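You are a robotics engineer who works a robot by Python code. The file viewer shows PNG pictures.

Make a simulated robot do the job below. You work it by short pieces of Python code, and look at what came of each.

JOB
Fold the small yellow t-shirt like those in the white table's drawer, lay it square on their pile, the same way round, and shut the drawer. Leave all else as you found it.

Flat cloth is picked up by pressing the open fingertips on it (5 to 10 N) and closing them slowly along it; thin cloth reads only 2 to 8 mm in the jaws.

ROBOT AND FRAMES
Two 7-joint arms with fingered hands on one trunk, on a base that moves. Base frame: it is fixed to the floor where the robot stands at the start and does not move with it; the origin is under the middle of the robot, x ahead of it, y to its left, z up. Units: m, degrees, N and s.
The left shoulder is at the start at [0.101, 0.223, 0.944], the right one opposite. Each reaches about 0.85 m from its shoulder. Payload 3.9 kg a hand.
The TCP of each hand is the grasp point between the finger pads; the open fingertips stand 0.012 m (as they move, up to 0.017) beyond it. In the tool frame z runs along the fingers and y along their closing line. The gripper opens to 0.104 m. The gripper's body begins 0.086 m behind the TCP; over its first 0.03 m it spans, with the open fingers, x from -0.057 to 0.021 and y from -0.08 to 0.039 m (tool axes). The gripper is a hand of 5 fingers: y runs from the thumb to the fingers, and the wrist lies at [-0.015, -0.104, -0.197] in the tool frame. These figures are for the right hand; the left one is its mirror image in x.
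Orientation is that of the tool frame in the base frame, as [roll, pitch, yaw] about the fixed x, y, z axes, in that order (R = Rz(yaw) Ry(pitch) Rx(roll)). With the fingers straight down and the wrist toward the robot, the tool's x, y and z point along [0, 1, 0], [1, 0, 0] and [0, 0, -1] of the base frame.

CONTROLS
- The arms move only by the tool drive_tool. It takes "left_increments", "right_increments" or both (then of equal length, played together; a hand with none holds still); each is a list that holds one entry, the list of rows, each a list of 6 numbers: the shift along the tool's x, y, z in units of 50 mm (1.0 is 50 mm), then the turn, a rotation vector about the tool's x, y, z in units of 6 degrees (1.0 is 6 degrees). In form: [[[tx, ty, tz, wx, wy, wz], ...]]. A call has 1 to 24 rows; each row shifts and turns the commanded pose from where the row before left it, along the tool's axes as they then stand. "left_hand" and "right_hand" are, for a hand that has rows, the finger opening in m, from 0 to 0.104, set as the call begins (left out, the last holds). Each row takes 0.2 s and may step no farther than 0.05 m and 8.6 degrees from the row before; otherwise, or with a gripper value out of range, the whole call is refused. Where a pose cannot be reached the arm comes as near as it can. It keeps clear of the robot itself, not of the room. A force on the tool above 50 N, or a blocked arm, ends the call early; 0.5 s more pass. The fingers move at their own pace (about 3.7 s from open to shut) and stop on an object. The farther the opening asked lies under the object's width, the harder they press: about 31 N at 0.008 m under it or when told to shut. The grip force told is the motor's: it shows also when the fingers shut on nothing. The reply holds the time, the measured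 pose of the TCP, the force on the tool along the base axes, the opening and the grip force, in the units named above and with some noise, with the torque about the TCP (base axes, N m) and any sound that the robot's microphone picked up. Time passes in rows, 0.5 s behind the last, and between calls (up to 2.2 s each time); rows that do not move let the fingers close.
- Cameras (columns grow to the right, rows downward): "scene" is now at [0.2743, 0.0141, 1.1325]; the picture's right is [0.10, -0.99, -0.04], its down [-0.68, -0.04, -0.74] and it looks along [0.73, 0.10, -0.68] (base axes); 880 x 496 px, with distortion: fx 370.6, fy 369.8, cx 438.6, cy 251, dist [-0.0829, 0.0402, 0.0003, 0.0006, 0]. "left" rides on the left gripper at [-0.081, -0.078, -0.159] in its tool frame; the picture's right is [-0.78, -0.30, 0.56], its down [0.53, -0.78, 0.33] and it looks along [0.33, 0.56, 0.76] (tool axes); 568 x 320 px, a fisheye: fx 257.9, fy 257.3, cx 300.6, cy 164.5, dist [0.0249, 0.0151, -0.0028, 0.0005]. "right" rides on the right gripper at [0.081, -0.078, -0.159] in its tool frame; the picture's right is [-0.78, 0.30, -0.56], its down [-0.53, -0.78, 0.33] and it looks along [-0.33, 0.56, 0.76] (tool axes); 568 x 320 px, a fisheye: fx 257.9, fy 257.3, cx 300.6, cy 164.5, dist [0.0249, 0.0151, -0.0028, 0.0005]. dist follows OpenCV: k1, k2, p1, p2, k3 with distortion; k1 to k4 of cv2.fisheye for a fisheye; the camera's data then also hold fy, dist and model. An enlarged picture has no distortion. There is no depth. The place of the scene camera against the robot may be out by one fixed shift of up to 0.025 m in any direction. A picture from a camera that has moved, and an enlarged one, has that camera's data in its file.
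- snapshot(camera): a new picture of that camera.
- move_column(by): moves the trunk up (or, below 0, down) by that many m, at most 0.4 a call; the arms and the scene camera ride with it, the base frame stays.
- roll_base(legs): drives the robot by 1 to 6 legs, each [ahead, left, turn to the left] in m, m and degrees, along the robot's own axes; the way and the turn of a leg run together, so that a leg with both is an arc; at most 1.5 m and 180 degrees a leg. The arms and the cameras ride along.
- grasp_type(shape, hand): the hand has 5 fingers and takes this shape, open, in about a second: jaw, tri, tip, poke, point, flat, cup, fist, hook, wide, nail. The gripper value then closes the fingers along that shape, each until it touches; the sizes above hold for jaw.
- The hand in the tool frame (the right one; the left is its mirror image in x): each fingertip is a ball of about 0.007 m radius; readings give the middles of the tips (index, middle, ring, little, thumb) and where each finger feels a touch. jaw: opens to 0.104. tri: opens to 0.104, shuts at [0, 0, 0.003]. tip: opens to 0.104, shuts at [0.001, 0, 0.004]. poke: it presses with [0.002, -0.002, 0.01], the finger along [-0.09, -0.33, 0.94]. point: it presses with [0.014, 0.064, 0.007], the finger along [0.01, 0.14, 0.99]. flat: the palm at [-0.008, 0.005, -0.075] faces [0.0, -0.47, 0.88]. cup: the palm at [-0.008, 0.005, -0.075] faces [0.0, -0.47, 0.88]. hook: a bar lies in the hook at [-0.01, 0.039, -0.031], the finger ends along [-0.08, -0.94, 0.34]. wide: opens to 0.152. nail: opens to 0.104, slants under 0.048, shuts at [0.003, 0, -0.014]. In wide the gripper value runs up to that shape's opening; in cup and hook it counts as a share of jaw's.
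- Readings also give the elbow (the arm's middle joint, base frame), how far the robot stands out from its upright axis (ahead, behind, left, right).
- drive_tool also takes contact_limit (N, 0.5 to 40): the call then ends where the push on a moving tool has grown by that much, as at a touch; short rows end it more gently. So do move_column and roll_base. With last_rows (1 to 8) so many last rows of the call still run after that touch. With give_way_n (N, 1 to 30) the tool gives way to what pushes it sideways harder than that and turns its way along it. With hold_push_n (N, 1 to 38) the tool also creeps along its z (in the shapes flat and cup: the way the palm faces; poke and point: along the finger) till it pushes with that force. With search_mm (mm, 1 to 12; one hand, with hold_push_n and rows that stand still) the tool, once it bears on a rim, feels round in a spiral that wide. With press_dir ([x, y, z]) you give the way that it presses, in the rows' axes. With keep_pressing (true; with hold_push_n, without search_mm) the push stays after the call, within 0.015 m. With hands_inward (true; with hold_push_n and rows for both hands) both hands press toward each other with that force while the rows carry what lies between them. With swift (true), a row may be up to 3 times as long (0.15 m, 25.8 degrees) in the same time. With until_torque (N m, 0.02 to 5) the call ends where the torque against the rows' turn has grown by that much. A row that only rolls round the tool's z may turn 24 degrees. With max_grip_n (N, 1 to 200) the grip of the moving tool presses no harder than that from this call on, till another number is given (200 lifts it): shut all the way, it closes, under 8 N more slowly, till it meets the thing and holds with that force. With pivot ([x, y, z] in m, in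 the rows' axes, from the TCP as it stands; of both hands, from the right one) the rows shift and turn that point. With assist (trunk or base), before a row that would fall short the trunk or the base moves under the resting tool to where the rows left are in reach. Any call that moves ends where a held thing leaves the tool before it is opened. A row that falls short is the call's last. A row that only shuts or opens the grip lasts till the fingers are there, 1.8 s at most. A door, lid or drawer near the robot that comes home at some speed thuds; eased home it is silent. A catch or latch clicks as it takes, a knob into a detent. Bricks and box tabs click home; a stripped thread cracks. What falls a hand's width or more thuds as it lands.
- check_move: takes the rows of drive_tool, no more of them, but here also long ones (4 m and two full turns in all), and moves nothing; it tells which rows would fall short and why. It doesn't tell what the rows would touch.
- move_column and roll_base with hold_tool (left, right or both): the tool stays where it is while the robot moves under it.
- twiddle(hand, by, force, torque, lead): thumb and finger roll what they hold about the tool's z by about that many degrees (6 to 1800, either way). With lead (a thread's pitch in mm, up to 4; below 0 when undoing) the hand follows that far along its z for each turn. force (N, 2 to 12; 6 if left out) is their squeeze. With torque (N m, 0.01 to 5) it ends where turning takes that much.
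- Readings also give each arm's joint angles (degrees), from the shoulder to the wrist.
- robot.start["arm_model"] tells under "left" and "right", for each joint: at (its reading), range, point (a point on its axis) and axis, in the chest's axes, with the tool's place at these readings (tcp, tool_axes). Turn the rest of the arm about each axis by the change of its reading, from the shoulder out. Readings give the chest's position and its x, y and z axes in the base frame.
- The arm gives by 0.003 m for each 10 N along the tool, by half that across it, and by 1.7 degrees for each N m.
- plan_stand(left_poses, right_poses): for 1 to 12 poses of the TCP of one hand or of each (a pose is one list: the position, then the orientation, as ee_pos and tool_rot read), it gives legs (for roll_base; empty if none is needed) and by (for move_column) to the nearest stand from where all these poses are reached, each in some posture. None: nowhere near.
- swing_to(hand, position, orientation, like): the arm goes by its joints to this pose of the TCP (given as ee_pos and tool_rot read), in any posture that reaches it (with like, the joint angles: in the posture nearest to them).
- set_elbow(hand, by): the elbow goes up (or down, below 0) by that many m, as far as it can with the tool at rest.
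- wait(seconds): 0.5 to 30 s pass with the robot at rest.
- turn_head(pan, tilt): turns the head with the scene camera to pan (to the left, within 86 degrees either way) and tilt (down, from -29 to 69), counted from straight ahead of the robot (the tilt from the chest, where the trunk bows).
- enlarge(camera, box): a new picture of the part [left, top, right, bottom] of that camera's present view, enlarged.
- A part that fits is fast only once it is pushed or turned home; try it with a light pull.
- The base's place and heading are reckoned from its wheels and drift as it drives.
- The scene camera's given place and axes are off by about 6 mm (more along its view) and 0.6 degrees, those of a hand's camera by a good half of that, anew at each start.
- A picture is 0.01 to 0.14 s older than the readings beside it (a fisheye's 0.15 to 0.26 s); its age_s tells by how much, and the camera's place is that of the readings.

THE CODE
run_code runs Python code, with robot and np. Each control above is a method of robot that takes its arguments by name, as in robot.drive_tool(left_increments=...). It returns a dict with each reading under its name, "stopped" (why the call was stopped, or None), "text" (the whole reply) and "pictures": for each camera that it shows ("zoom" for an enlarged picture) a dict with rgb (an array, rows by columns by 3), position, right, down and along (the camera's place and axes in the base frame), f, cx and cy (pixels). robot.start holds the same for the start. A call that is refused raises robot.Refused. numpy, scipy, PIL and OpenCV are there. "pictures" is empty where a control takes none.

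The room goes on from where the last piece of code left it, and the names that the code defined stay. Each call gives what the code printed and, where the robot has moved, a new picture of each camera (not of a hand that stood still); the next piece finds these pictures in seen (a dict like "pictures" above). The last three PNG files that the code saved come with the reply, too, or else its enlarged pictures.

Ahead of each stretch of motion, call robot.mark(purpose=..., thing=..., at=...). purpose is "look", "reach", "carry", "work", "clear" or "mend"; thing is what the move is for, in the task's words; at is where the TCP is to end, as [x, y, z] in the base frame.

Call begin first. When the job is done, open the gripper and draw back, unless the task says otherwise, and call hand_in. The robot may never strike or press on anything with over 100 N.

Request:
begin()

```text
The code runs in /workdir/runs/start0.
clock: 0.0
left_ee_pos: [0.4805, 0.2903, 0.9777]
left_tool_rot: [-179.8, 0.2, 90.1]
left_wrist_force: [0.0, 0.0, 0.0]
left_moment: [0.0, 0.0, 0.0]
left_finger_gap: 0.1037
left_finger_force: 0.0
left_shape: jaw
left_fingertips: [[-0.0065, 0.0572, 0.0033], [0.0106, 0.0589, 0.0034], [0.0282, 0.0602, -0.0005], [0.0427, 0.0569, -0.0194], [-0.0008, -0.059, 0.0022]]
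left_joint angles: [135.6, 66.8, -73.5, 116.1, 89.6, -98.1, 48.9]
left_elbow: [0.23, 0.517, 1.015]
right_ee_pos: [0.4716, -0.1338, 0.9559]
right_tool_rot: [-180.0, -0.2, 89.9]
right_wrist_force: [0.0, 0.0, 0.0]
right_moment: [0.0, 0.0, 0.0]
right_finger_gap: 0.1037
right_finger_force: 0.0
right_shape: jaw
right_fingertips: [[0.0058, 0.0581, 0.003], [-0.011, 0.0588, 0.0048], [-0.0285, 0.0595, -0.0001], [-0.0432, 0.0572, -0.0191], [0.0004, -0.0587, 0.0024]]
right_joint angles: [137.2, 44.0, -78.0, 121.3, -92.3, 98.2, -103.3]
right_elbow: [0.319, -0.436, 1.066]
trunk travel left (down, up): [-0.086, 0.305]
robot x, y, heading: [0.001, -0.0011, 0.1]
stands out: [0.56, 0.45, 0.59, 0.5]
chest position: [0.0658, 0.0006, 0.9563]
chest axes: [[0.9458, -0.0002, -0.3247], [0.0, 1.0, -0.0007], [0.3247, 0.0006, 0.9458]]
head pan, tilt: [6.3, 23.7]
at 0 s; pictures: scene, right, left
```

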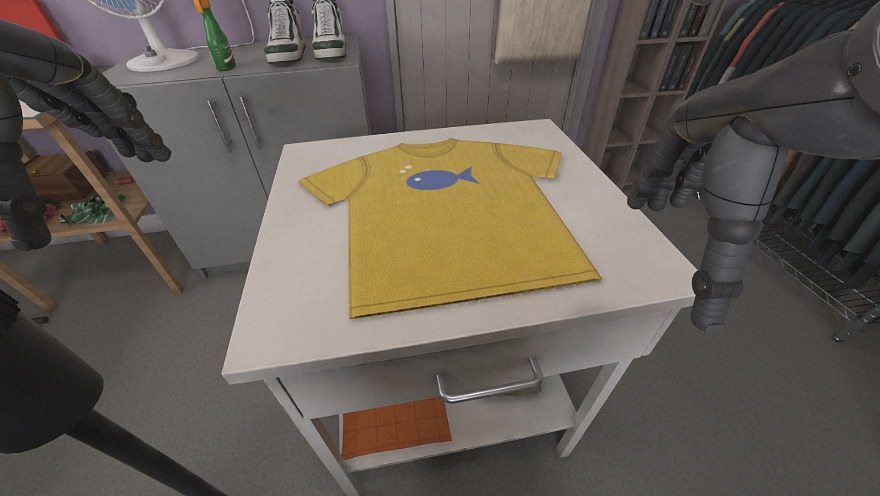

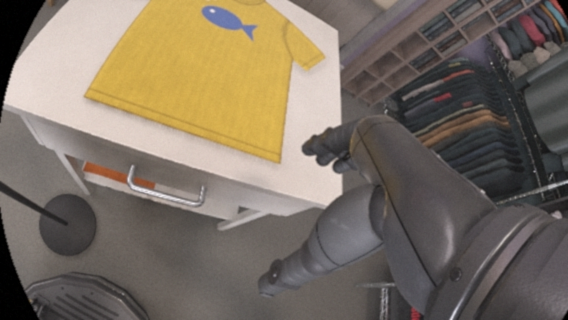

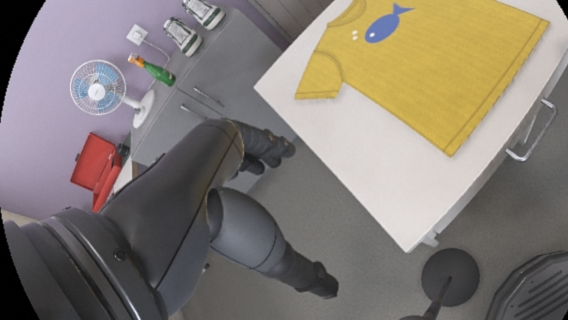

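```python
import numpy as np, json
from PIL import Image
s=robot.start
print(s.keys())
for k,v in s['pictures'].items():
    print(k,{a:(b if a!='rgb' else b.shape) for a,b in v.items()})
print(s['arm_model'])
z=robot.enlarge(camera='scene',box=[200,100,720,430])
print(z.keys())
print({a:(b if a!='rgb' else b.shape) for a,b in z['pictures']['zoom'].items()})
```

```text
dict_keys(['stopped', 'text', 'clock', 'left_ee_pos', 'left_tool_rot', 'left_wrist_force', 'left_moment', 'left_finger_gap', 'left_finger_force', 'left_shape', 'left_fingertips', 'left_joint angles', 'left_elbow', 'right_ee_pos', 'right_tool_rot', 'right_wrist_force', 'right_moment', 'right_finger_gap', 'right_finger_force', 'right_shape', 'right_fingertips', 'right_joint angles', 'right_elbow', 'trunk travel left (down, up)', 'robot x, y, heading', 'stands out', 'chest position', 'chest axes', 'head pan, tilt', 'pictures', 'arm_model'])
scene {'position': array([0.2743, 0.0141, 1.1325]), 'right': array([ 0.1041, -0.9939, -0.0351]), 'down': array([-0.6755, -0.0448, -0.736 ]), 'along': array([ 0.73  ,  0.1003, -0.676 ]), 'f': 370.6, 'cx': 438.6, 'cy': 251.0, 'fy': 369.8, 'dist': array([-0.0829,  0.0402,  0.0003,  0.0006,  0.    ]), 'model': 'radial', 'age_s': 0.026, 'rgb': (496, 880, 3)}
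right {'position': array([ 0.3931, -0.0531,  1.1154]), 'right': array([ 0.2939, -0.7789,  0.5541]), 'down': array([-0.7784, -0.5315, -0.3343]), 'along': array([ 0.5549, -0.333 , -0.7624]), 'f': 257.9, 'cx': 300.6, 'cy': 164.5, 'fy': 257.3, 'dist': array([ 0.0249,  0.0151, -0.0028,  0.0005]), 'model': 'fisheye', 'age_s': 0.206, 'rgb': (320, 568, 3)}
left {'position': array([0.4031, 0.2098, 1.1368]), 'right': array([-0.2971, -0.7786, -0.5527]), 'down': array([-0.7788,  0.5325, -0.3315]), 'along': array([ 0.5524,  0.3318, -0.7646]), 'f': 257.9, 'cx': 300.6, 'cy': 164.5, 'fy': 257.3, 'dist': array([ 0.0249,  0.0151, -0.0028,  0.0005]), 'model': 'fisheye', 'age_s': 0.202, 'rgb': (320, 568, 3)}
{'left': {'at': [135.57, 66.85, -73.52, 116.13, 89.62, -98.08, 48.87], 'range': [[-66.0, 170.0], [-23.0, 147.0], [-147.0, 147.0], [2.0, 144.0], [-164.0, 164.0], [-115.0, 115.0], [-172.0, 172.0]], 'point': [[0.0375, 0.1529, 0.0002], [0.0375, 0.2224, 0.0002], [0.0644, 0.3128, 0.0279], [0.1356, 0.5161, 0.1092], [0.1683, 0.4573, 0.1815], [0.2197, 0.3043, 0.309], [0.2652, 0.3042, 0.2782]], 'axis': [[0.0002, -1.0, -0.0006], [-0.7158, -0.0006, 0.6983], [-0.2743, -0.9194, -0.282], [0.8685, -0.111, -0.483], [-0.2497, 0.7438, -0.62], [-0.4223, -0.6598, -0.6215], [-0.8277, 0.0011, 0.5612]], 'slides': [False, False, False, False, False, False, False], 'tcp': [0.3823, 0.289, 0.1562], 'tool_axes': [[-0.0006, 1.0, -0.0029], [0.9463, 0.0015, 0.3232], [0.3232, -0.0025, -0.9463]]}, 'right': {'at': [137.17, 43.95, -77.98, 121.26, -92.33, 98.21, -103.27], 'range': [[-66.0, 170.0], [-23.0, 147.0], [-147.0, 147.0], [2.0, 144.0], [-164.0, 164.0], [-115.0, 115.0], [-172.0, 172.0]], 'point': [[0.0376, -0.1542, 0.0], [0.0376, -0.2237, -0.0001], [0.0856, -0.2919, 0.0519], [0.2037, -0.4371, 0.186], [0.2161, -0.3485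, 0.2281], [0.2179, -0.1507, 0.2843], [0.2636, -0.1506, 0.2536]], 'axis': [[0.0002, -1.0, -0.0006], [0.7351, 0.0006, -0.678], [0.4882, -0.6943, 0.5288], [-0.8169, -0.1504, 0.5568], [0.0091, 0.9619, 0.2732], [-0.543, 0.2342, -0.8064], [0.8298, 0.0022, -0.5581]], 'slides': [False, False, False, False, False, False, False], 'tcp': [0.3811, -0.1351, 0.1321], 'tool_axes': [[0.0008, 1.0, 0.0052], [0.9451, -0.0024, 0.3268], [0.3268, 0.0046, -0.9451]]}}
dict_keys(['stopped', 'text', '1.44 times; it has an f, cx and cy of its own', 'pictures'])
{'position': array([0.2743, 0.0141, 1.1325]), 'right': array([ 0.1041, -0.9939, -0.0351]), 'down': array([-0.6755, -0.0448, -0.736 ]), 'along': array([ 0.73  ,  0.1003, -0.676 ]), 'f': 535.0, 'cx': 407.7, 'cy': 227.6, 'age_s': 0.026, 'rgb': (497, 880, 3)}
at 0 s; pictures: 002_zoom.png
```

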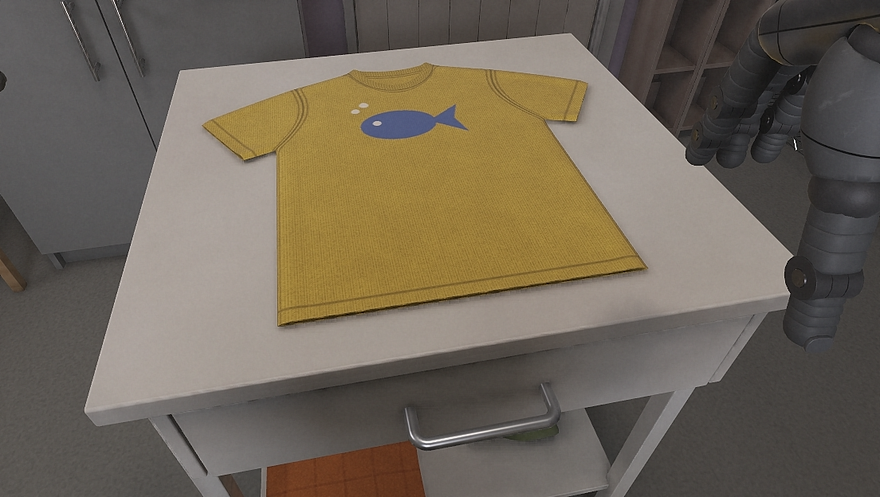

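```python
import cv2
from scipy.spatial.transform import Rotation as Rot
np.set_printoptions(precision=4,suppress=True,linewidth=160)
def camR(p): return np.array([p['right'],p['down'],p['along']])
def ray(p,uv):
    uv=np.array(uv,float).reshape(1,1,2)
    K=np.array([[p['f'],0,p['cx']],[0,p.get('fy',p['f']),p['cy']],[0,0,1]])
    m=p.get('model')
    if m=='fisheye': n=cv2.fisheye.undistortPoints(uv,K,np.array(p['dist']))[0,0]
    elif m=='radial': n=cv2.undistortPointsIter(uv,K,np.array(p['dist']),None,None,(3,100,1e-9))[0,0]
    else: n=np.array([(uv[0,0,0]-p['cx'])/p['f'],(uv[0,0,1]-p['cy'])/p.get('fy',p['f'])])
    d=camR(p).T@np.array([n[0],n[1],1.]); return np.array(p['position']),d/np.linalg.norm(d)
def proj(p,P):
    P=np.atleast_2d(np.array(P,float)); c=(P-np.array(p['position']))@camR(p).T
    K=np.array([[p['f'],0,p['cx']],[0,p.get('fy',p['f']),p['cy']],[0,0,1]])
    m=p.get('model')
    if m=='fisheye': return cv2.fisheye.projectPoints(c.reshape(-1,1,3),np.zeros(3),np.zeros(3),K,np.array(p['dist']))[0].reshape(-1,2)
    return cv2.projectPoints(c.reshape(-1,1,3),np.zeros(3),np.zeros(3),K,np.array(p['dist']) if m else np.zeros(5))[0].reshape(-1,2)
def onz(p,uv,z):
    o,d=ray(p,uv); return o+d*(z-o[2])/d[2]
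def tri(*obs):
    A=np.zeros((3,3));b=np.zeros(3);rs=[ray(p,uv) for p,uv in obs]
    for o,d in rs:
        M=np.eye(3)-np.outer(d,d);A+=M;b+=M@o
    X=np.linalg.solve(A,b)
    return X,np.array([np.linalg.norm(np.cross(X-o,d)) for o,d in rs])
def up(p,box,s,name):
    im=Image.fromarray(p['rgb']).crop(box); im=im.resize((im.width*s,im.height*s),Image.BICUBIC); im.save(name)
def ortho(p,z,xr,yr,res=0.001):
    xs=np.arange(xr[1],xr[0],-res); ys=np.arange(yr[1],yr[0],-res)
    X,Y=np.meshgrid(xs,ys,indexing='ij'); P=np.stack([X,Y,np.full_like(X,z)],-1).reshape(-1,3)
    uv=proj(p,P).reshape(len(xs),len(ys),2).astype(np.float32)
    return cv2.remap(p['rgb'],uv[...,0],uv[...,1],cv2.INTER_CUBIC)
S0=robot.start['pictures']
Z0=z['pictures']['zoom']
zr=robot.enlarge(camera='right',box=[0,0,360,230])['pictures']['zoom']
zl=robot.enlarge(camera='left',box=[240,0,568,260])['pictures']['zoom']
for q in (zr,zl): print({a:(b if a!='rgb' else b.shape) for a,b in q.items()})
```

```text
{'position': array([ 0.3931, -0.0531,  1.1154]), 'right': array([ 0.2939, -0.7789,  0.5541]), 'down': array([-0.7784, -0.5315, -0.3343]), 'along': array([ 0.5549, -0.333 , -0.7624]), 'f': 132.4, 'cx': 283.8, 'cy': 283.8, 'age_s': 0.206, 'rgb': (568, 568, 3)}
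{'position': array([0.4031, 0.2098, 1.1368]), 'right': array([-0.2971, -0.7786, -0.5527]), 'down': array([-0.7788,  0.5325, -0.3315]), 'along': array([ 0.5524,  0.3318, -0.7646]), 'f': 207.3, 'cx': 123.2, 'cy': 444.4, 'age_s': 0.202, 'rgb': (568, 568, 3)}
at 0 s; pictures: 003_zoom.png, 004_zoom.png
```

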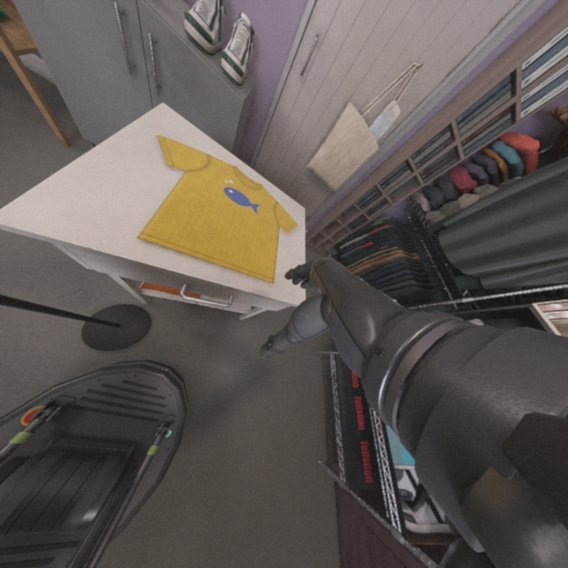

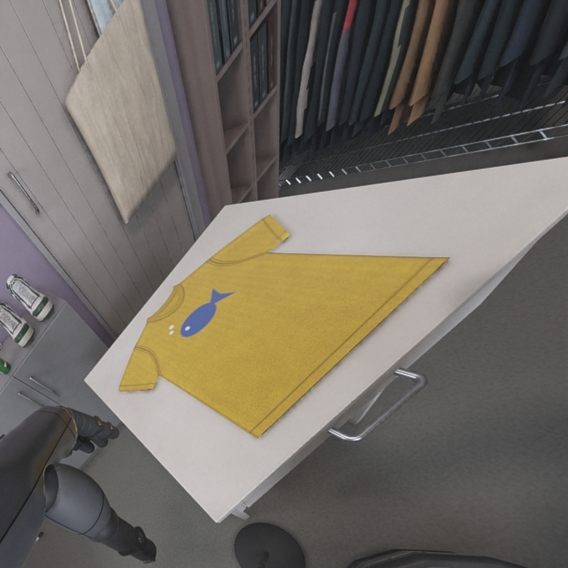

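```python
up(S0['right'],(0,0,380,260),4,'a.png'); up(S0['left'],(230,0,568,280),4,'b.png'); up(S0['scene'],(200,100,720,430),3,'c.png')
```

```text
at 0 s; pictures: a.png, b.png, c.png
```

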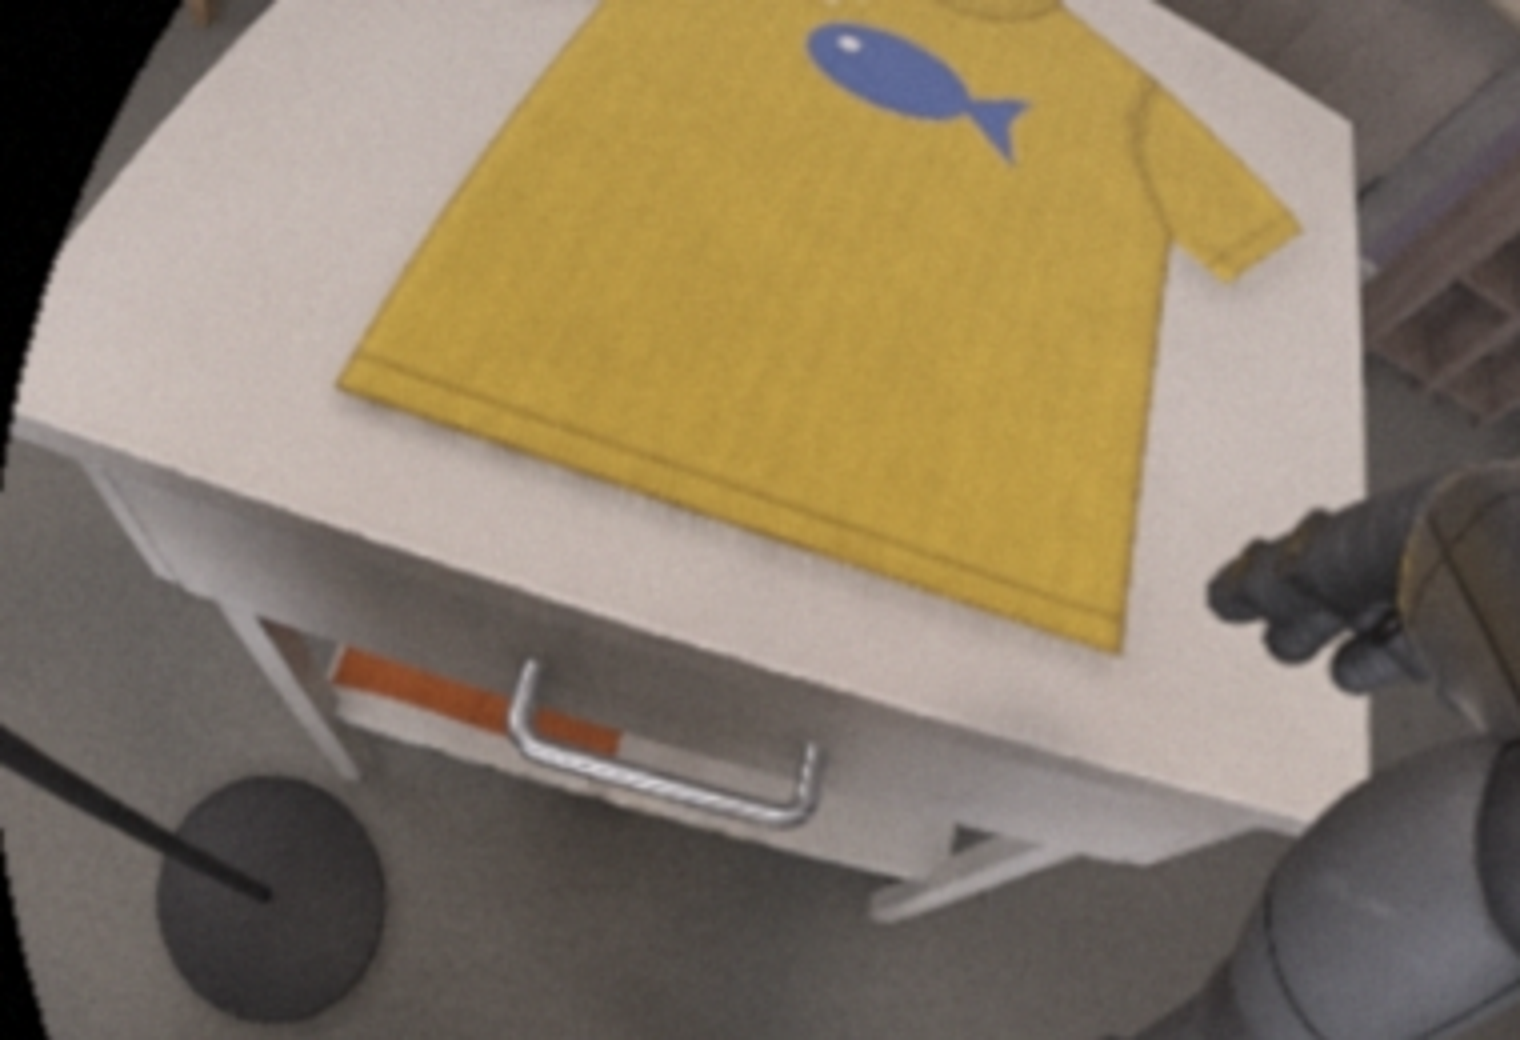

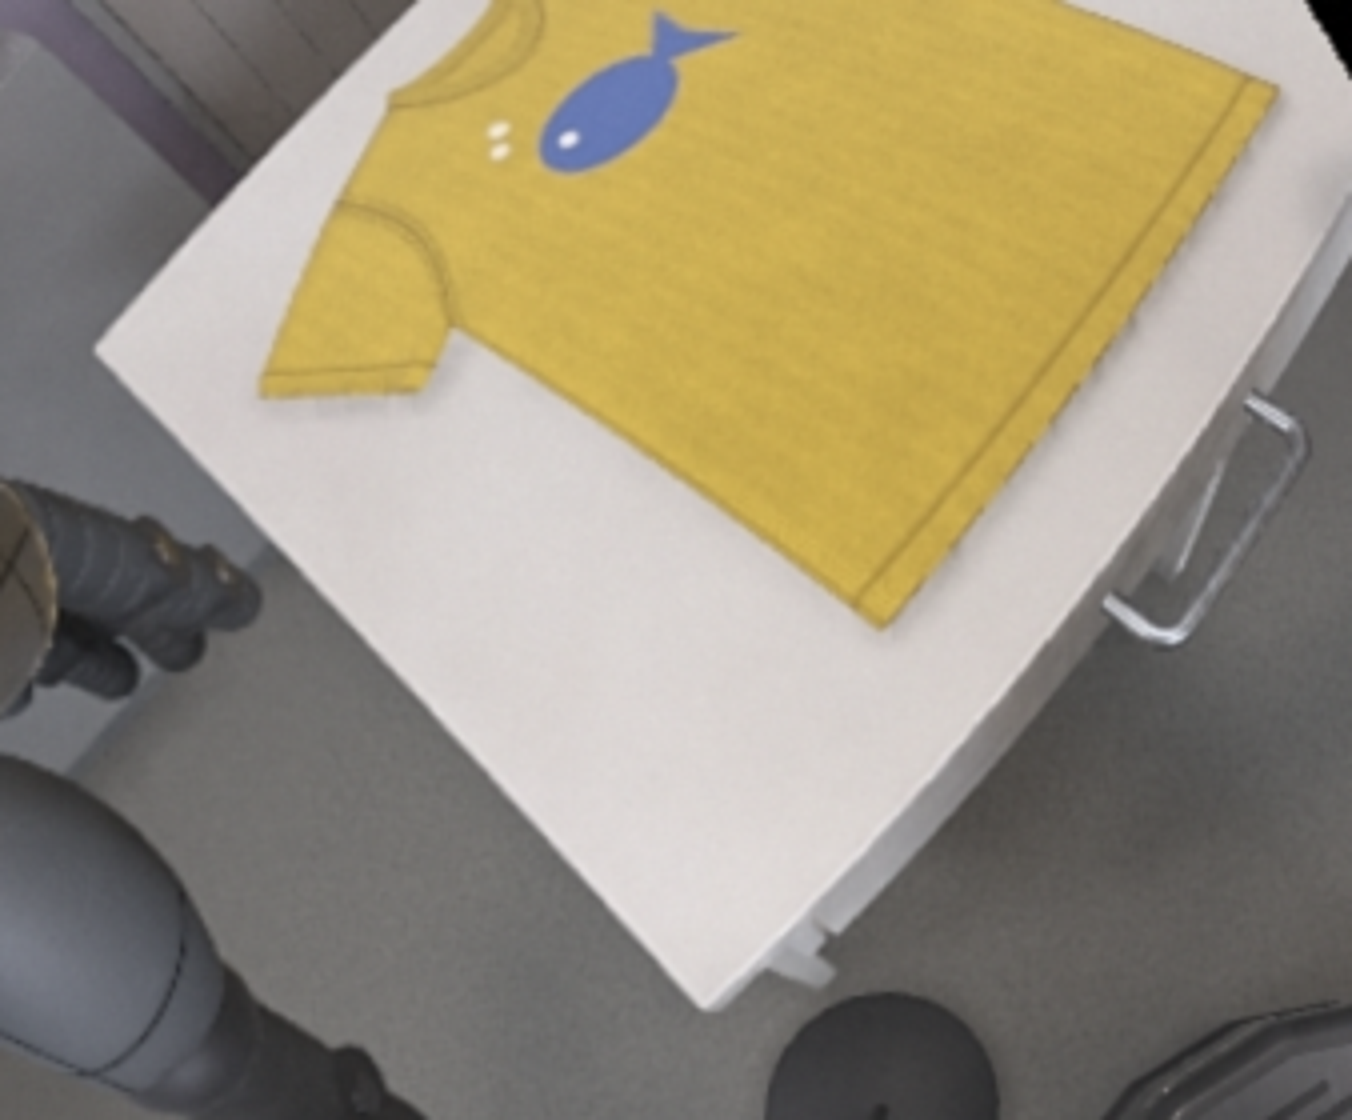

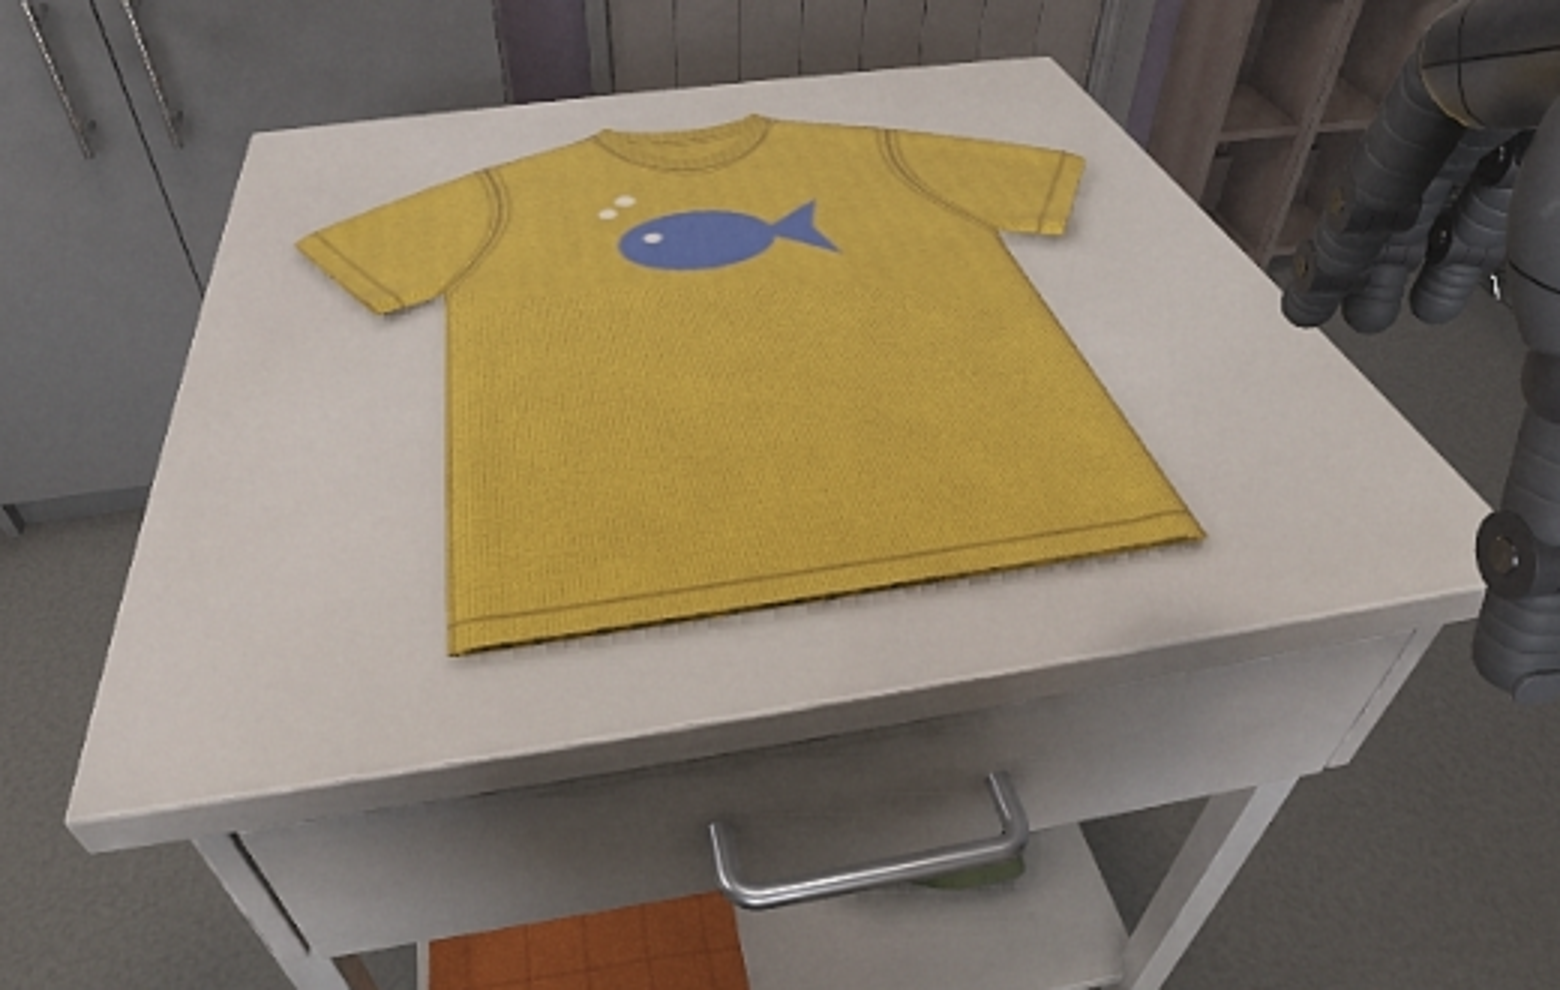

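```python
def pR(u,v): return (S0['right'],((u+.5)/4-.5,(v+.5)/4-.5))
def pL(u,v): return (S0['left'],((u+.5)/4-.5+230,(v+.5)/4-.5))
def pS(u,v): return (S0['scene'],((u+.5)/3-.5+200,(v+.5)/3-.5+100))
pts={
'hemL':[pR(336,386),pL(882,630),pS(449,655)],
'hemR':[pR(1122,654),pL(1280,89),pS(1207,537)],
'eye':[pR(849,43),pL(569,139),pS(653,238)],
'tail1':[pR(1033,103),pL(657,10),pS(814,200)],
'tail2':[pR(1015,166),pL(741,34),pS(841,253)],
'slRtop':[pR(1302,230),pS(1086,159)],
'slRbot':[pR(1230,284),pS(1063,235)],
'pitR':[pR(1171,237),pS(998,232)],
'slLtop':[pL(259,398),pS(295,246)],
'slLbot':[pL(420,392),pS(382,315)],
'pitL':[pL(455,326),pS(445,296)],
'tFL':[pL(706,1008),pS(66,822)],
'tBL':[pL(95,350),pS(253,133)],
'tBR':[pR(1351,122),pS(1050,57)],
'hL':[pR(531,661),pL(1108,602),pS(714,825)],
'hR':[pR(812,745),pL(1250,400),pS(997,775)],
'hLc':[pR(520,742),pL(1172,640),pS(738,897)],
'hRc':[pR(797,817),pL(1303,440),pS(1020,842)],
}
for k,v in pts.items():
    print(k,*tri(*v), tri(*v[:2])[0] if len(v)==3 else '')
```

```text
hemL [0.5291 0.1503 0.7763] [0.0093 0.0022 0.011 ] [0.5325 0.1464 0.7644]
hemR [ 0.6161 -0.1578  0.7794] [0.007  0.0016 0.0074] [ 0.6213 -0.1678  0.7702]
eye [0.8306 0.1128 0.7836] [0.0084 0.0023 0.0103] [0.8411 0.1086 0.7729]
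tail1 [0.8792 0.0202 0.7841] [0.0087 0.002  0.0102] [0.8918 0.0134 0.7731]
tail2 [0.8251 0.0028 0.782 ] [0.0082 0.002  0.0097] [ 0.8356 -0.0041  0.7721]
slRtop [ 1.0144 -0.1654  0.746 ] [0.0065 0.0065] 
slRbot [ 0.9199 -0.1391  0.7396] [0.0074 0.0074] 
pitR [ 0.9138 -0.0938  0.7442] [0.0056 0.0056] 
slLtop [0.7716 0.3128 0.815 ] [0. 0.] 
slLbot [0.7204 0.2467 0.8063] [0.0004 0.0004] 
pitL [0.7391 0.2176 0.8071] [0.0005 0.0005] 
tFL [0.4388 0.2658 0.7972] [0.0038 0.0038] 
tBL [0.8849 0.3858 0.8247] [0.0018 0.0018] 
tBR [ 1.2857 -0.1768  0.7078] [0.0054 0.0054] 
hL [0.5119 0.0458 0.6921] [0.0087 0.0025 0.0101] [0.5144 0.0396 0.6802]
hR [ 0.546  -0.0748  0.6935] [0.0071 0.0024 0.0079] [ 0.5488 -0.0823  0.6839]
hLc [0.4825 0.032  0.6884] [0.0092 0.0022 0.0109] [0.4845 0.0249 0.6761]
hRc [ 0.5172 -0.0839  0.6882] [0.0075 0.002  0.0085] [ 0.5195 -0.0922  0.6778]
at 0 s; pictures: none, as the robot has not moved
```

```python
from scipy.optimize import least_squares
def adj(p,dp,dr):
    q=dict(p); Rm=Rot.from_rotvec(dr).as_matrix()
    q['position']=np.array(p['position'])+dp
    for k in ('right','down','along'): q[k]=Rm@np.array(p[k])
    return q
names=list(pts)
X0=np.array([tri(*pts[k])[0] for k in names])
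shirt=[k for k in names if k[0] not in 'th' or k.startswith('hem') or k.startswith('tail')]
tab=['tFL','tBL','tBR']
def cams(x): return {id(S0[c]):adj(S0[c],x[6*i:6*i+3],x[6*i+3:6*i+6]) for i,c in enumerate(['scene','left','right'])}
def res(x):
    C=cams(x); zt=x[18]; X=x[19:].reshape(-1,3); r=[]
    for k,P in zip(names,X):
        for p,uv in pts[k]: r+=list((proj(C[id(p)],P)[0]-uv)/0.6)
        if k in shirt: r.append((P[2]-zt-0.004)/0.001)
        if k in tab: r.append((P[2]-zt)/0.001)
    r+=list(x[0:3]/0.015)+list(x[3:6]/np.radians(.5))
    for i in (6,12): r+=list(x[i:i+3]/0.003)+list(x[i+3:i+6]/np.radians(.3))
    return np.array(r)
sol=least_squares(res,np.r_[np.zeros(18),0.77,X0.ravel()])
x=sol.x; print(sol.cost, x[:18].reshape(3,6), x[18])
XP=dict(zip(names,x[19:].reshape(-1,3)))
for k in names: print(k,XP[k])
SC=adj(S0['scene'],x[:3],x[3:6]); BA0=x.copy()
o=ortho(SC,x[18]+.004,(0.35,1.2),(-0.4,0.5)); Image.fromarray(o).save('a.png')
```

```text
12.023661213204708 [[-0.0014 -0.0085 -0.009  -0.0157 -0.0003 -0.0023]
 [ 0.0004  0.0001 -0.0002  0.0028  0.0005  0.0053]
 [-0.0003  0.0002  0.0005  0.0017  0.0039 -0.0043]] 0.7597443561687712
hemL [0.5327 0.148  0.7635]
hemR [ 0.6247 -0.1699  0.7636]
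eye [0.8509 0.1107 0.764 ]
tail1 [0.903  0.0141 0.764 ]
tail2 [ 0.8439 -0.0039  0.7637]
slRtop [ 0.9734 -0.1659  0.7638]
slRbot [ 0.8751 -0.1386  0.7636]
pitR [ 0.8753 -0.0978  0.7638]
slLtop [0.8297 0.3326 0.7637]
slLbot [0.7614 0.2537 0.7634]
pitL [0.7829 0.2219 0.7637]
tFL [0.4464 0.2712 0.7599]
tBL [0.9832 0.4283 0.76  ]
tBR [ 1.1549 -0.1651  0.7597]
hL [0.5151 0.0406 0.677 ]
hR [ 0.5507 -0.0838  0.6772]
hLc [0.4846 0.0266 0.674 ]
hRc [ 0.5207 -0.0928  0.6727]
at 0 s; pictures: a.png
```

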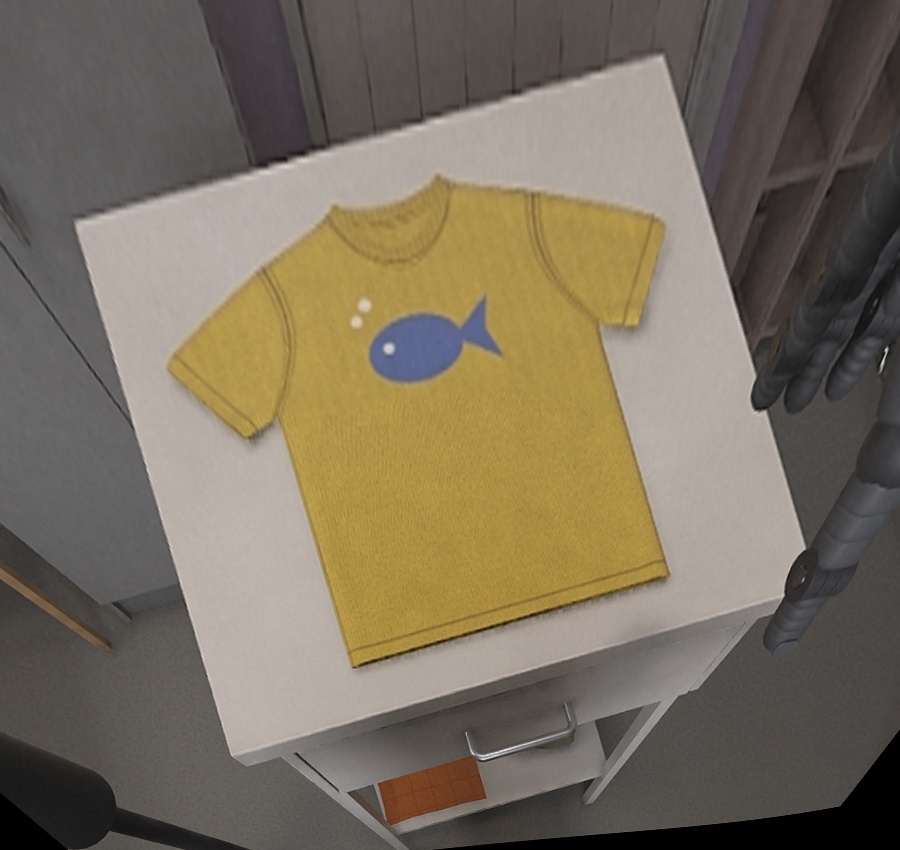

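```python
print('stand foot',tri(pR(268,895),pL(880,1112)), onz(S0['right'],(67,224),0.02))
for uv in [(100,280),(130,296),(150,319),(60,275),(30,288)]: print(uv,onz(S0['right'],uv,0.25),onz(S0['right'],uv,0.35))
# pole
for uv in [(0,186),(30,203)]: print(ray(S0['right'],uv))
print(onz(S0['scene'],(200,480),0.7),onz(S0['scene'],(80,420),0.8),onz(S0['scene'],(50,370),0.9))
# intersection of scene rays with vertical through foot
foot=tri(pR(268,895),pL(880,1112))[0]
for uv in [(210,490),(85,420),(50,380),(10,310)]:
    o_,d_=ray(SC,uv); t=np.dot(foot[:2]-o_[:2],d_[:2])/np.dot(d_[:2],d_[:2]); print(uv,o_+t*d_)
print(robot.plan_stand.__doc__)
print([m for m in dir(robot) if not m.startswith('_')])
```

```text
stand foot (array([0.3535, 0.2713, 0.0399]), array([0.0016, 0.0016])) [0.3532 0.2746 0.02  ]
(100, 280) [0.2719 0.0349 0.25  ] [0.2859 0.0248 0.35  ]
(130, 296) [ 0.2733 -0.0664  0.25  ] [ 0.2871 -0.0649  0.35  ]
(150, 319) [ 0.2353 -0.1496  0.25  ] [ 0.2536 -0.1385  0.35  ]
(60, 275) [0.2199 0.1491 0.25  ] [0.2399 0.1257 0.35  ]
(30, 288) [0.1336 0.2139 0.25  ] [0.1636 0.1831 0.35  ]
(array([ 0.3931, -0.0531,  1.1154]), array([-0.0677,  0.5156, -0.8541]))
(array([ 0.3931, -0.0531,  1.1154]), array([-0.0508,  0.4185, -0.9068]))
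[0.36   0.2978 0.7   ] [0.3759 0.3775 0.8   ] [0.3768 0.3224 0.9   ]
(210, 490) [0.3533 0.2713 0.6778]
(85, 420) [0.3506 0.2721 0.8683]
(50, 380) [0.3584 0.2697 0.9125]
(10, 310) [0.3735 0.2634 0.9665]
None
['Refused', 'start']
at 0 s; pictures: none, as the robot has not moved
```

```python
robot.mark(purpose='look',thing='black floor stand beside the table',at=[0.48,0.29,0.978])
r=robot.turn_head(pan=55,tilt=25)
print(r['text'])
```

```text
clock: 1.6
left_ee_pos: [0.4807, 0.2899, 0.9774]
left_tool_rot: [-179.7, 0.3, 90.1]
left_wrist_force: [-0.1, -0.1, 0.2]
left_moment: [0.02, -0.01, 0.01]
left_finger_gap: 0.1037
left_finger_force: 0.1
left_shape: jaw
left_fingertips: [[-0.0065, 0.0572, 0.0033], [0.0106, 0.0589, 0.0034], [0.0282, 0.0602, -0.0005], [0.0427, 0.0569, -0.0194], [-0.0008, -0.059, 0.0022]]
left_joint angles: [135.5, 66.8, -73.5, 116.1, 89.6, -98.1, 48.9]
left_elbow: [0.23, 0.517, 1.015]
right_ee_pos: [0.4717, -0.1337, 0.956]
right_tool_rot: [-179.9, -0.1, 89.9]
right_wrist_force: [0.1, -0.1, 0.0]
right_moment: [0.01, 0.02, 0.01]
right_finger_gap: 0.1037
right_finger_force: 0.0
right_shape: jaw
right_fingertips: [[0.0058, 0.0581, 0.003], [-0.011, 0.0588, 0.0048], [-0.0285, 0.0595, -0.0001], [-0.0432, 0.0572, -0.0191], [0.0004, -0.0587, 0.0024]]
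right_joint angles: [137.2, 43.9, -78.0, 121.2, -92.3, 98.3, -103.3]
right_elbow: [0.319, -0.436, 1.066]
trunk travel left (down, up): [-0.086, 0.305]
robot x, y, heading: [0.001, -0.0011, 0.1]
stands out: [0.56, 0.45, 0.59, 0.5]
chest position: [0.0658, 0.0007, 0.9563]
chest axes: [[0.9458, -0.0002, -0.3247], [0.0, 1.0, -0.0007], [0.3247, 0.0007, 0.9458]]
head pan, tilt: [55.0, 25.1]
at 2 s; pictures: scene
```

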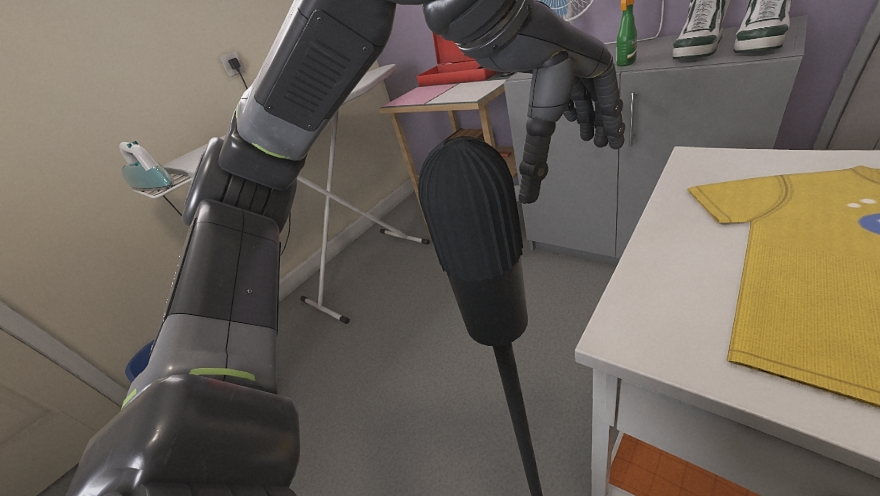

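```python
p=seen['scene']; SL=p
print({a:b for a,b in p.items() if a!='rgb'})
foot=np.array([0.353,0.272,0])
for uv in [(465,138),(420,190),(520,190),(503,343),(535,490)]:
    o_,d_=ray(p,uv); o_=o_+BA0[:3]; t=np.dot(foot[:2]-o_[:2],d_[:2])/np.dot(d_[:2],d_[:2]); print(uv,o_+t*d_)
for uv in [(157,895),(386,900),(272,775),(275,1022)]: print(onz(*pR(*uv),0.02))
robot.mark(purpose='look',thing='room to the right of the table',at=[0.47,-0.13,0.956])
r=robot.turn_head(pan=-55,tilt=35)
```

```text
{'position': array([0.225 , 0.0992, 1.1463]), 'right': array([ 0.7751, -0.5732, -0.2657]), 'down': array([-0.5238, -0.348 , -0.7775]), 'along': array([ 0.3532,  0.7418, -0.57  ]), 'f': 370.6, 'cx': 438.6, 'cy': 251.0, 'fy': 369.8, 'dist': array([-0.0829,  0.0402,  0.0003,  0.0006,  0.    ]), 'model': 'radial', 'age_s': 0.035}
(465, 138) [0.352  0.2727 1.0585]
(420, 190) [0.3193 0.2883 1.0351]
(520, 190) [0.3724 0.2544 1.0157]
(503, 343) [0.3442 0.2777 0.8636]
(535, 490) [0.3371 0.2815 0.5155]
[0.2902 0.3748 0.02  ]
[0.4155 0.1727 0.02  ]
[0.4524 0.3398 0.02  ]
[0.2565 0.2093 0.02  ]
at 4 s; pictures: scene
```

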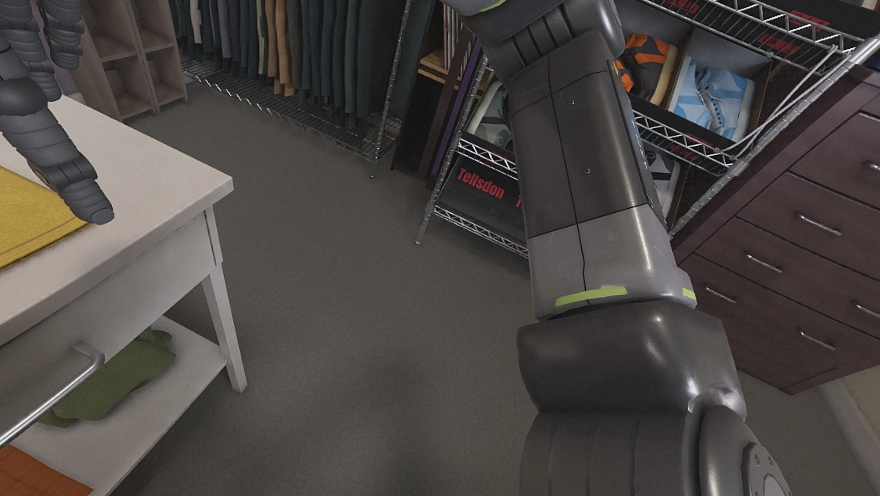

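```python
p=seen['scene']; SR=p
th=np.radians(16.2); U=np.array([np.cos(th),np.sin(th),0]); V=np.array([-np.sin(th),np.cos(th),0]); O=np.array([0.5326,-0.0255,0])
def T(u,v,z): return O+u*U+v*V+np.array([0,0,z])
def toT(P): P=np.array(P); return np.array([(P-O)@U,(P-O)@V,P[2]])
for uv in [(417,243),(371,177),(790,395),(240,392),(690,335)]:
    P=onz(p,uv,0.01); print(uv,P,toT(P))
for k in names: print(k,toT(XP[k]))
print('mic',toT(foot),'robot',toT([0,0,0]))
def pose(P,yaw): return [*map(float,P),180.,0.,float(90+yaw)]
for nm,l,rr in [('handle',None,[pose(T(-0.03,0,0.675),16),pose(T(-0.3,0,0.675),16)]),
   ('sides',[pose(T(0.32,0.24,0.77),16)],[pose(T(0.36,-0.24,0.77),16)]),
   ('collar',[pose(T(0.45,0.07,0.77),16)],[pose(T(0.45,-0.07,0.77),16)])]:
    kw={}
    if l: kw['left_poses']=l
    kw['right_poses']=rr
    print(nm,robot.plan_stand(**kw)['text'])
```

```text
(417, 243) [ 0.7223 -1.1299  0.01  ] [-0.126  -1.1134  0.01  ]
(371, 177) [ 1.1624 -1.2999  0.01  ] [ 0.2493 -1.3995  0.01  ]
(790, 395) [-0.9621 -1.7567  0.01  ] [-1.9184 -1.2455  0.01  ]
(240, 392) [ 0.6796 -0.2617  0.01  ] [ 0.0752 -0.2678  0.01  ]
(690, 335) [-0.4894 -1.7087  0.01  ] [-1.4511 -1.3313  0.01  ]
hemL [0.0485 0.1666 0.7635]
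hemR [ 0.0482 -0.1644  0.7636]
eye [0.3437 0.042  0.764 ]
tail1 [ 0.3668 -0.0653  0.764 ]
tail2 [ 0.305  -0.0661  0.7637]
slRtop [ 0.3841 -0.2577  0.7638]
slRbot [ 0.2973 -0.2042  0.7636]
pitR [ 0.3089 -0.165   0.7638]
slLtop [0.3852 0.261  0.7637]
slLbot [0.2976 0.2043 0.7634]
pitL [0.3094 0.1677 0.7637]
tFL [-0.      0.309   0.7599]
tBL [0.5594 0.3101 0.76  ]
tBR [ 0.5587 -0.3077  0.7597]
hL [0.0016 0.0684 0.677 ]
hR [ 0.0011 -0.061   0.6772]
hLc [-0.0315  0.0634  0.674 ]
hRc [-0.0302 -0.0613  0.6727]
mic [-0.0895  0.3358  0.    ] robot [-0.5043  0.1731  0.    ]
handle legs: [[-0.075, 0.0, 0.0]]
by: 0.1
sides legs: [[0.3, -0.15, 0.0]]
by: 0.0
collar legs: [[0.3, -0.15, 0.0], [0.0, 0.0, 15.0]]
by: 0.0
at 4 s; pictures: scene
```

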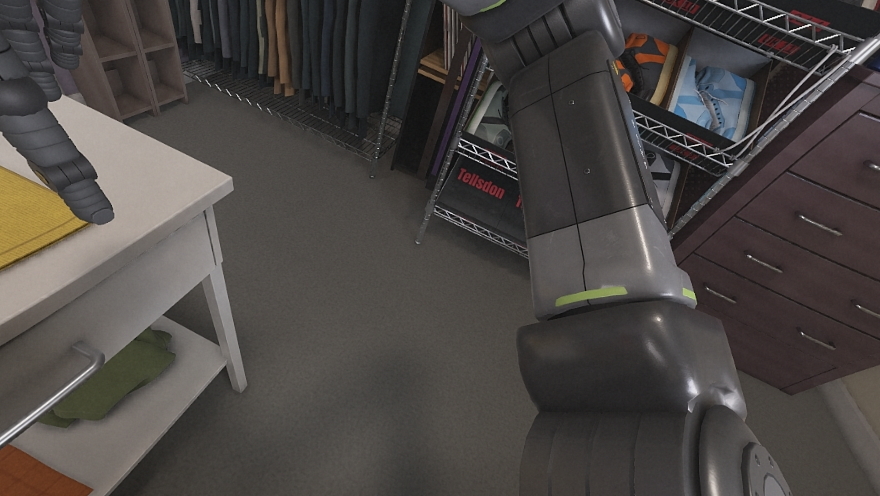

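```python
AM=robot.start['arm_model']
def fk(side,q,cp,cR):
    m=AM[side]; Rm=np.eye(3); t=np.zeros(3); P=[]
    for i in range(7):
        p_=np.array(m['point'][i]); a=np.array(m['axis'][i]); a=a/np.linalg.norm(a)
        P.append(Rm@p_+t)
        Ri=Rot.from_rotvec(a*np.radians(q[i]-m['at'][i])).as_matrix()
        t=t+Rm@(p_-Ri@p_); Rm=Rm@Ri
    tcp=Rm@np.array(m['tcp'])+t; Rt=Rm@np.array(m['tool_axes']).T
    return cp+cR@tcp, cR@Rt, np.array([cp+cR@p_ for p_ in P])
def chest(r): return np.array(r['chest position']), np.array(r['chest axes']).T
for sd in ('left','right'):
    a,b,P=fk(sd,r[sd+'_joint angles'],*chest(r)); print(a,'\n',b,'\n',P)
    print(np.linalg.norm(P[3]-P[1]),np.linalg.norm(P[5]-P[3]),np.linalg.norm(P[6]-P[5]), b.T@(P[5]-a), b.T@(P[6]-a))
    print(fk(sd,[0,0,0,0,0,0,0],np.zeros(3),np.eye(3))[2])
```

```text
[0.4783 0.2895 0.9795] 
 [[-0.0018  0.9999 -0.0024]
 [ 1.      0.0018 -0.0032]
 [-0.0032 -0.0024 -0.9999]] 
 [[0.1013 0.1535 0.9442]
 [0.1013 0.223  0.9442]
 [0.1359 0.3134 0.9616]
 [0.2298 0.5166 1.0152]
 [0.2842 0.4578 1.073 ]
 [0.3743 0.3049 1.1769]
 [0.4073 0.3047 1.133 ]]
0.3282743000019057 0.30305937890488044 0.0549418561074139 [ 0.015  -0.1045 -0.1972] [ 0.0149 -0.0714 -0.1533]
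[[ 0.0375  0.1529  0.0002]
 [ 0.0374  0.2224  0.0003]
 [ 0.0377  0.2225 -0.098 ]
 [ 0.0583  0.2227 -0.3274]
 [ 0.0386  0.2227 -0.4241]
 [ 0.0391  0.2228 -0.6298]
 [ 0.0393  0.2229 -0.6848]]
[ 0.4691 -0.1346  0.9577] 
 [[ 0.003   1.      0.0016]
 [ 1.     -0.0029  0.0025]
 [ 0.0026  0.0016 -1.    ]] 
 [[ 0.1014 -0.1536  0.9442]
 [ 0.1013 -0.2231  0.9441]
 [ 0.1636 -0.2912  0.9778]
 [ 0.3189 -0.4362  1.0666]
 [ 0.3443 -0.3476  1.1023]
 [ 0.3643 -0.1498  1.1547]
 [ 0.3975 -0.1498  1.1109]]
0.32825863781166187 0.3031342169578578 0.05505175845403574 [-0.0149 -0.1045 -0.1972] [-0.015  -0.0713 -0.1533]
[[ 0.0376 -0.1542  0.    ]
 [ 0.0376 -0.2237  0.    ]
 [ 0.0378 -0.2236 -0.0983]
 [ 0.0584 -0.2235 -0.3276]
 [ 0.0387 -0.2234 -0.4245]
 [ 0.0392 -0.2233 -0.6301]
 [ 0.0393 -0.2233 -0.6852]]
at 4 s; pictures: none, as the robot has not moved
```

```python
def Rtool(tilt=0,yaw=0):
    # yaw relative to table frame; tilt: fingers lean forward (along tool y's ground direction)
    R0=np.array([V,U,[0,0,-1.]]).T
    return Rot.from_rotvec([0,0,np.radians(yaw)]).as_matrix()@Rot.from_rotvec(-V*np.radians(tilt)).as_matrix()@R0
def P6(P,Rm): return [*map(float,P),*map(float,Rot.from_matrix(Rm).as_euler('xyz',degrees=True))]
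print(Rtool(50))
for sd in ('left','right'):
  for tl in (45,60):
    for pull in (0.25,0.35):
        ps=[P6(T(u,0,0.674),Rtool(tl)) for u in (-0.031,-0.031-pull/2,-0.031-pull)]
        a=robot.plan_stand(**{sd+'_poses':ps}); print(sd,tl,pull,a['text'].replace('\n',' '))
c=robot.check_move(left_increments=[[[0,1,-2,0,0,0]]]); print(c)
```

```text
[[-0.279   0.6173  0.7356]
 [ 0.9603  0.1793  0.2137]
 [ 0.      0.766  -0.6428]]
left 45 0.25 legs: [[-0.15, 0.0, 0.0]] by: 0.0
left 45 0.35 legs: [[-0.225, -0.15, 0.0]] by: 0.0
left 60 0.25 legs: [[-0.075, -0.075, 0.0]] by: 0.0
left 60 0.35 legs: [[-0.15, -0.075, 0.0]] by: 0.0
right 45 0.25 legs: [] by: 0.1
right 45 0.35 legs: [] by: 0.1
right 60 0.25 legs: [] by: 0.0
right 60 0.35 legs: [] by: 0.0
{'stopped': None, 'text': 'every row is in reach\nleft fingertips at the last pose, as now bent (base frame): [[0.588, 0.284, 1.076], [0.589, 0.301, 1.075], [0.59, 0.318, 1.079], [0.587, 0.333, 1.098], [0.471, 0.29, 1.077]]', 'every row is in reach': '', 'left fingertips at the last pose, as now bent (base frame)': [[0.588, 0.284, 1.076], [0.589, 0.301, 1.075], [0.59, 0.318, 1.079], [0.587, 0.333, 1.098], [0.471, 0.29, 1.077]], 'pictures': {}}
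at 4 s; pictures: scene
```

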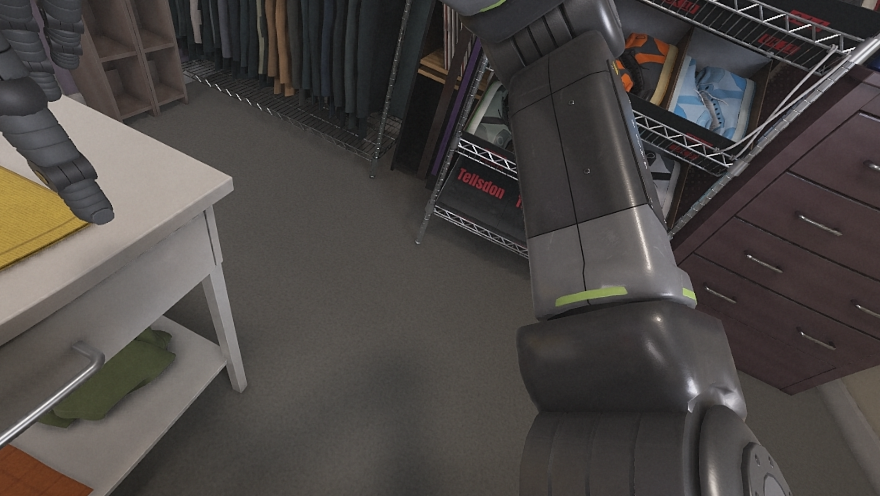

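```python
robot.mark(purpose='reach',thing='drawer handle',at=[0.472,-0.134,1.116])
r=robot.turn_head(pan=0,tilt=40)
r=robot.move_column(by=0.16)
print(r['text'])
```

```text
clock: 8.1
left_ee_pos: [0.4817, 0.2903, 1.1363]
left_tool_rot: [-179.7, 0.3, 90.0]
left_wrist_force: [0.0, 0.0, 0.2]
left_moment: [0.0, 0.03, 0.0]
left_finger_gap: 0.1037
left_finger_force: 0.0
left_shape: jaw
left_fingertips: [[-0.0065, 0.0572, 0.0033], [0.0106, 0.0589, 0.0034], [0.0282, 0.0602, -0.0005], [0.0427, 0.0569, -0.0194], [-0.0008, -0.059, 0.0022]]
left_joint angles: [93.2, 55.2, -47.0, 106.4, 72.6, -104.9, 41.2]
left_elbow: [0.232, 0.484, 1.137]
right_ee_pos: [0.4726, -0.1344, 1.1144]
right_tool_rot: [180.0, 0.0, 89.8]
right_wrist_force: [0.2, 0.2, -0.1]
right_moment: [-0.03, 0.02, -0.01]
right_finger_gap: 0.1037
right_finger_force: 0.1
right_shape: jaw
right_fingertips: [[0.0058, 0.0581, 0.003], [-0.011, 0.0588, 0.0048], [-0.0285, 0.0595, -0.0001], [-0.0432, 0.0572, -0.0191], [0.0004, -0.0587, 0.0024]]
right_joint angles: [108.8, 40.0, -71.7, 111.5, -105.1, 99.2, -112.3]
right_elbow: [0.286, -0.419, 1.199]
trunk travel left (down, up): [-0.246, 0.145]
robot x, y, heading: [0.001, -0.0011, 0.1]
stands out: [0.56, 0.4, 0.56, 0.49]
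chest position: [-0.0053, 0.0007, 1.1302]
chest axes: [[0.9968, 0.0, -0.0795], [0.0, 1.0, -0.0006], [0.0795, 0.0006, 0.9968]]
head pan, tilt: [0.0, 39.9]
at 8 s; pictures: scene, right, left
```

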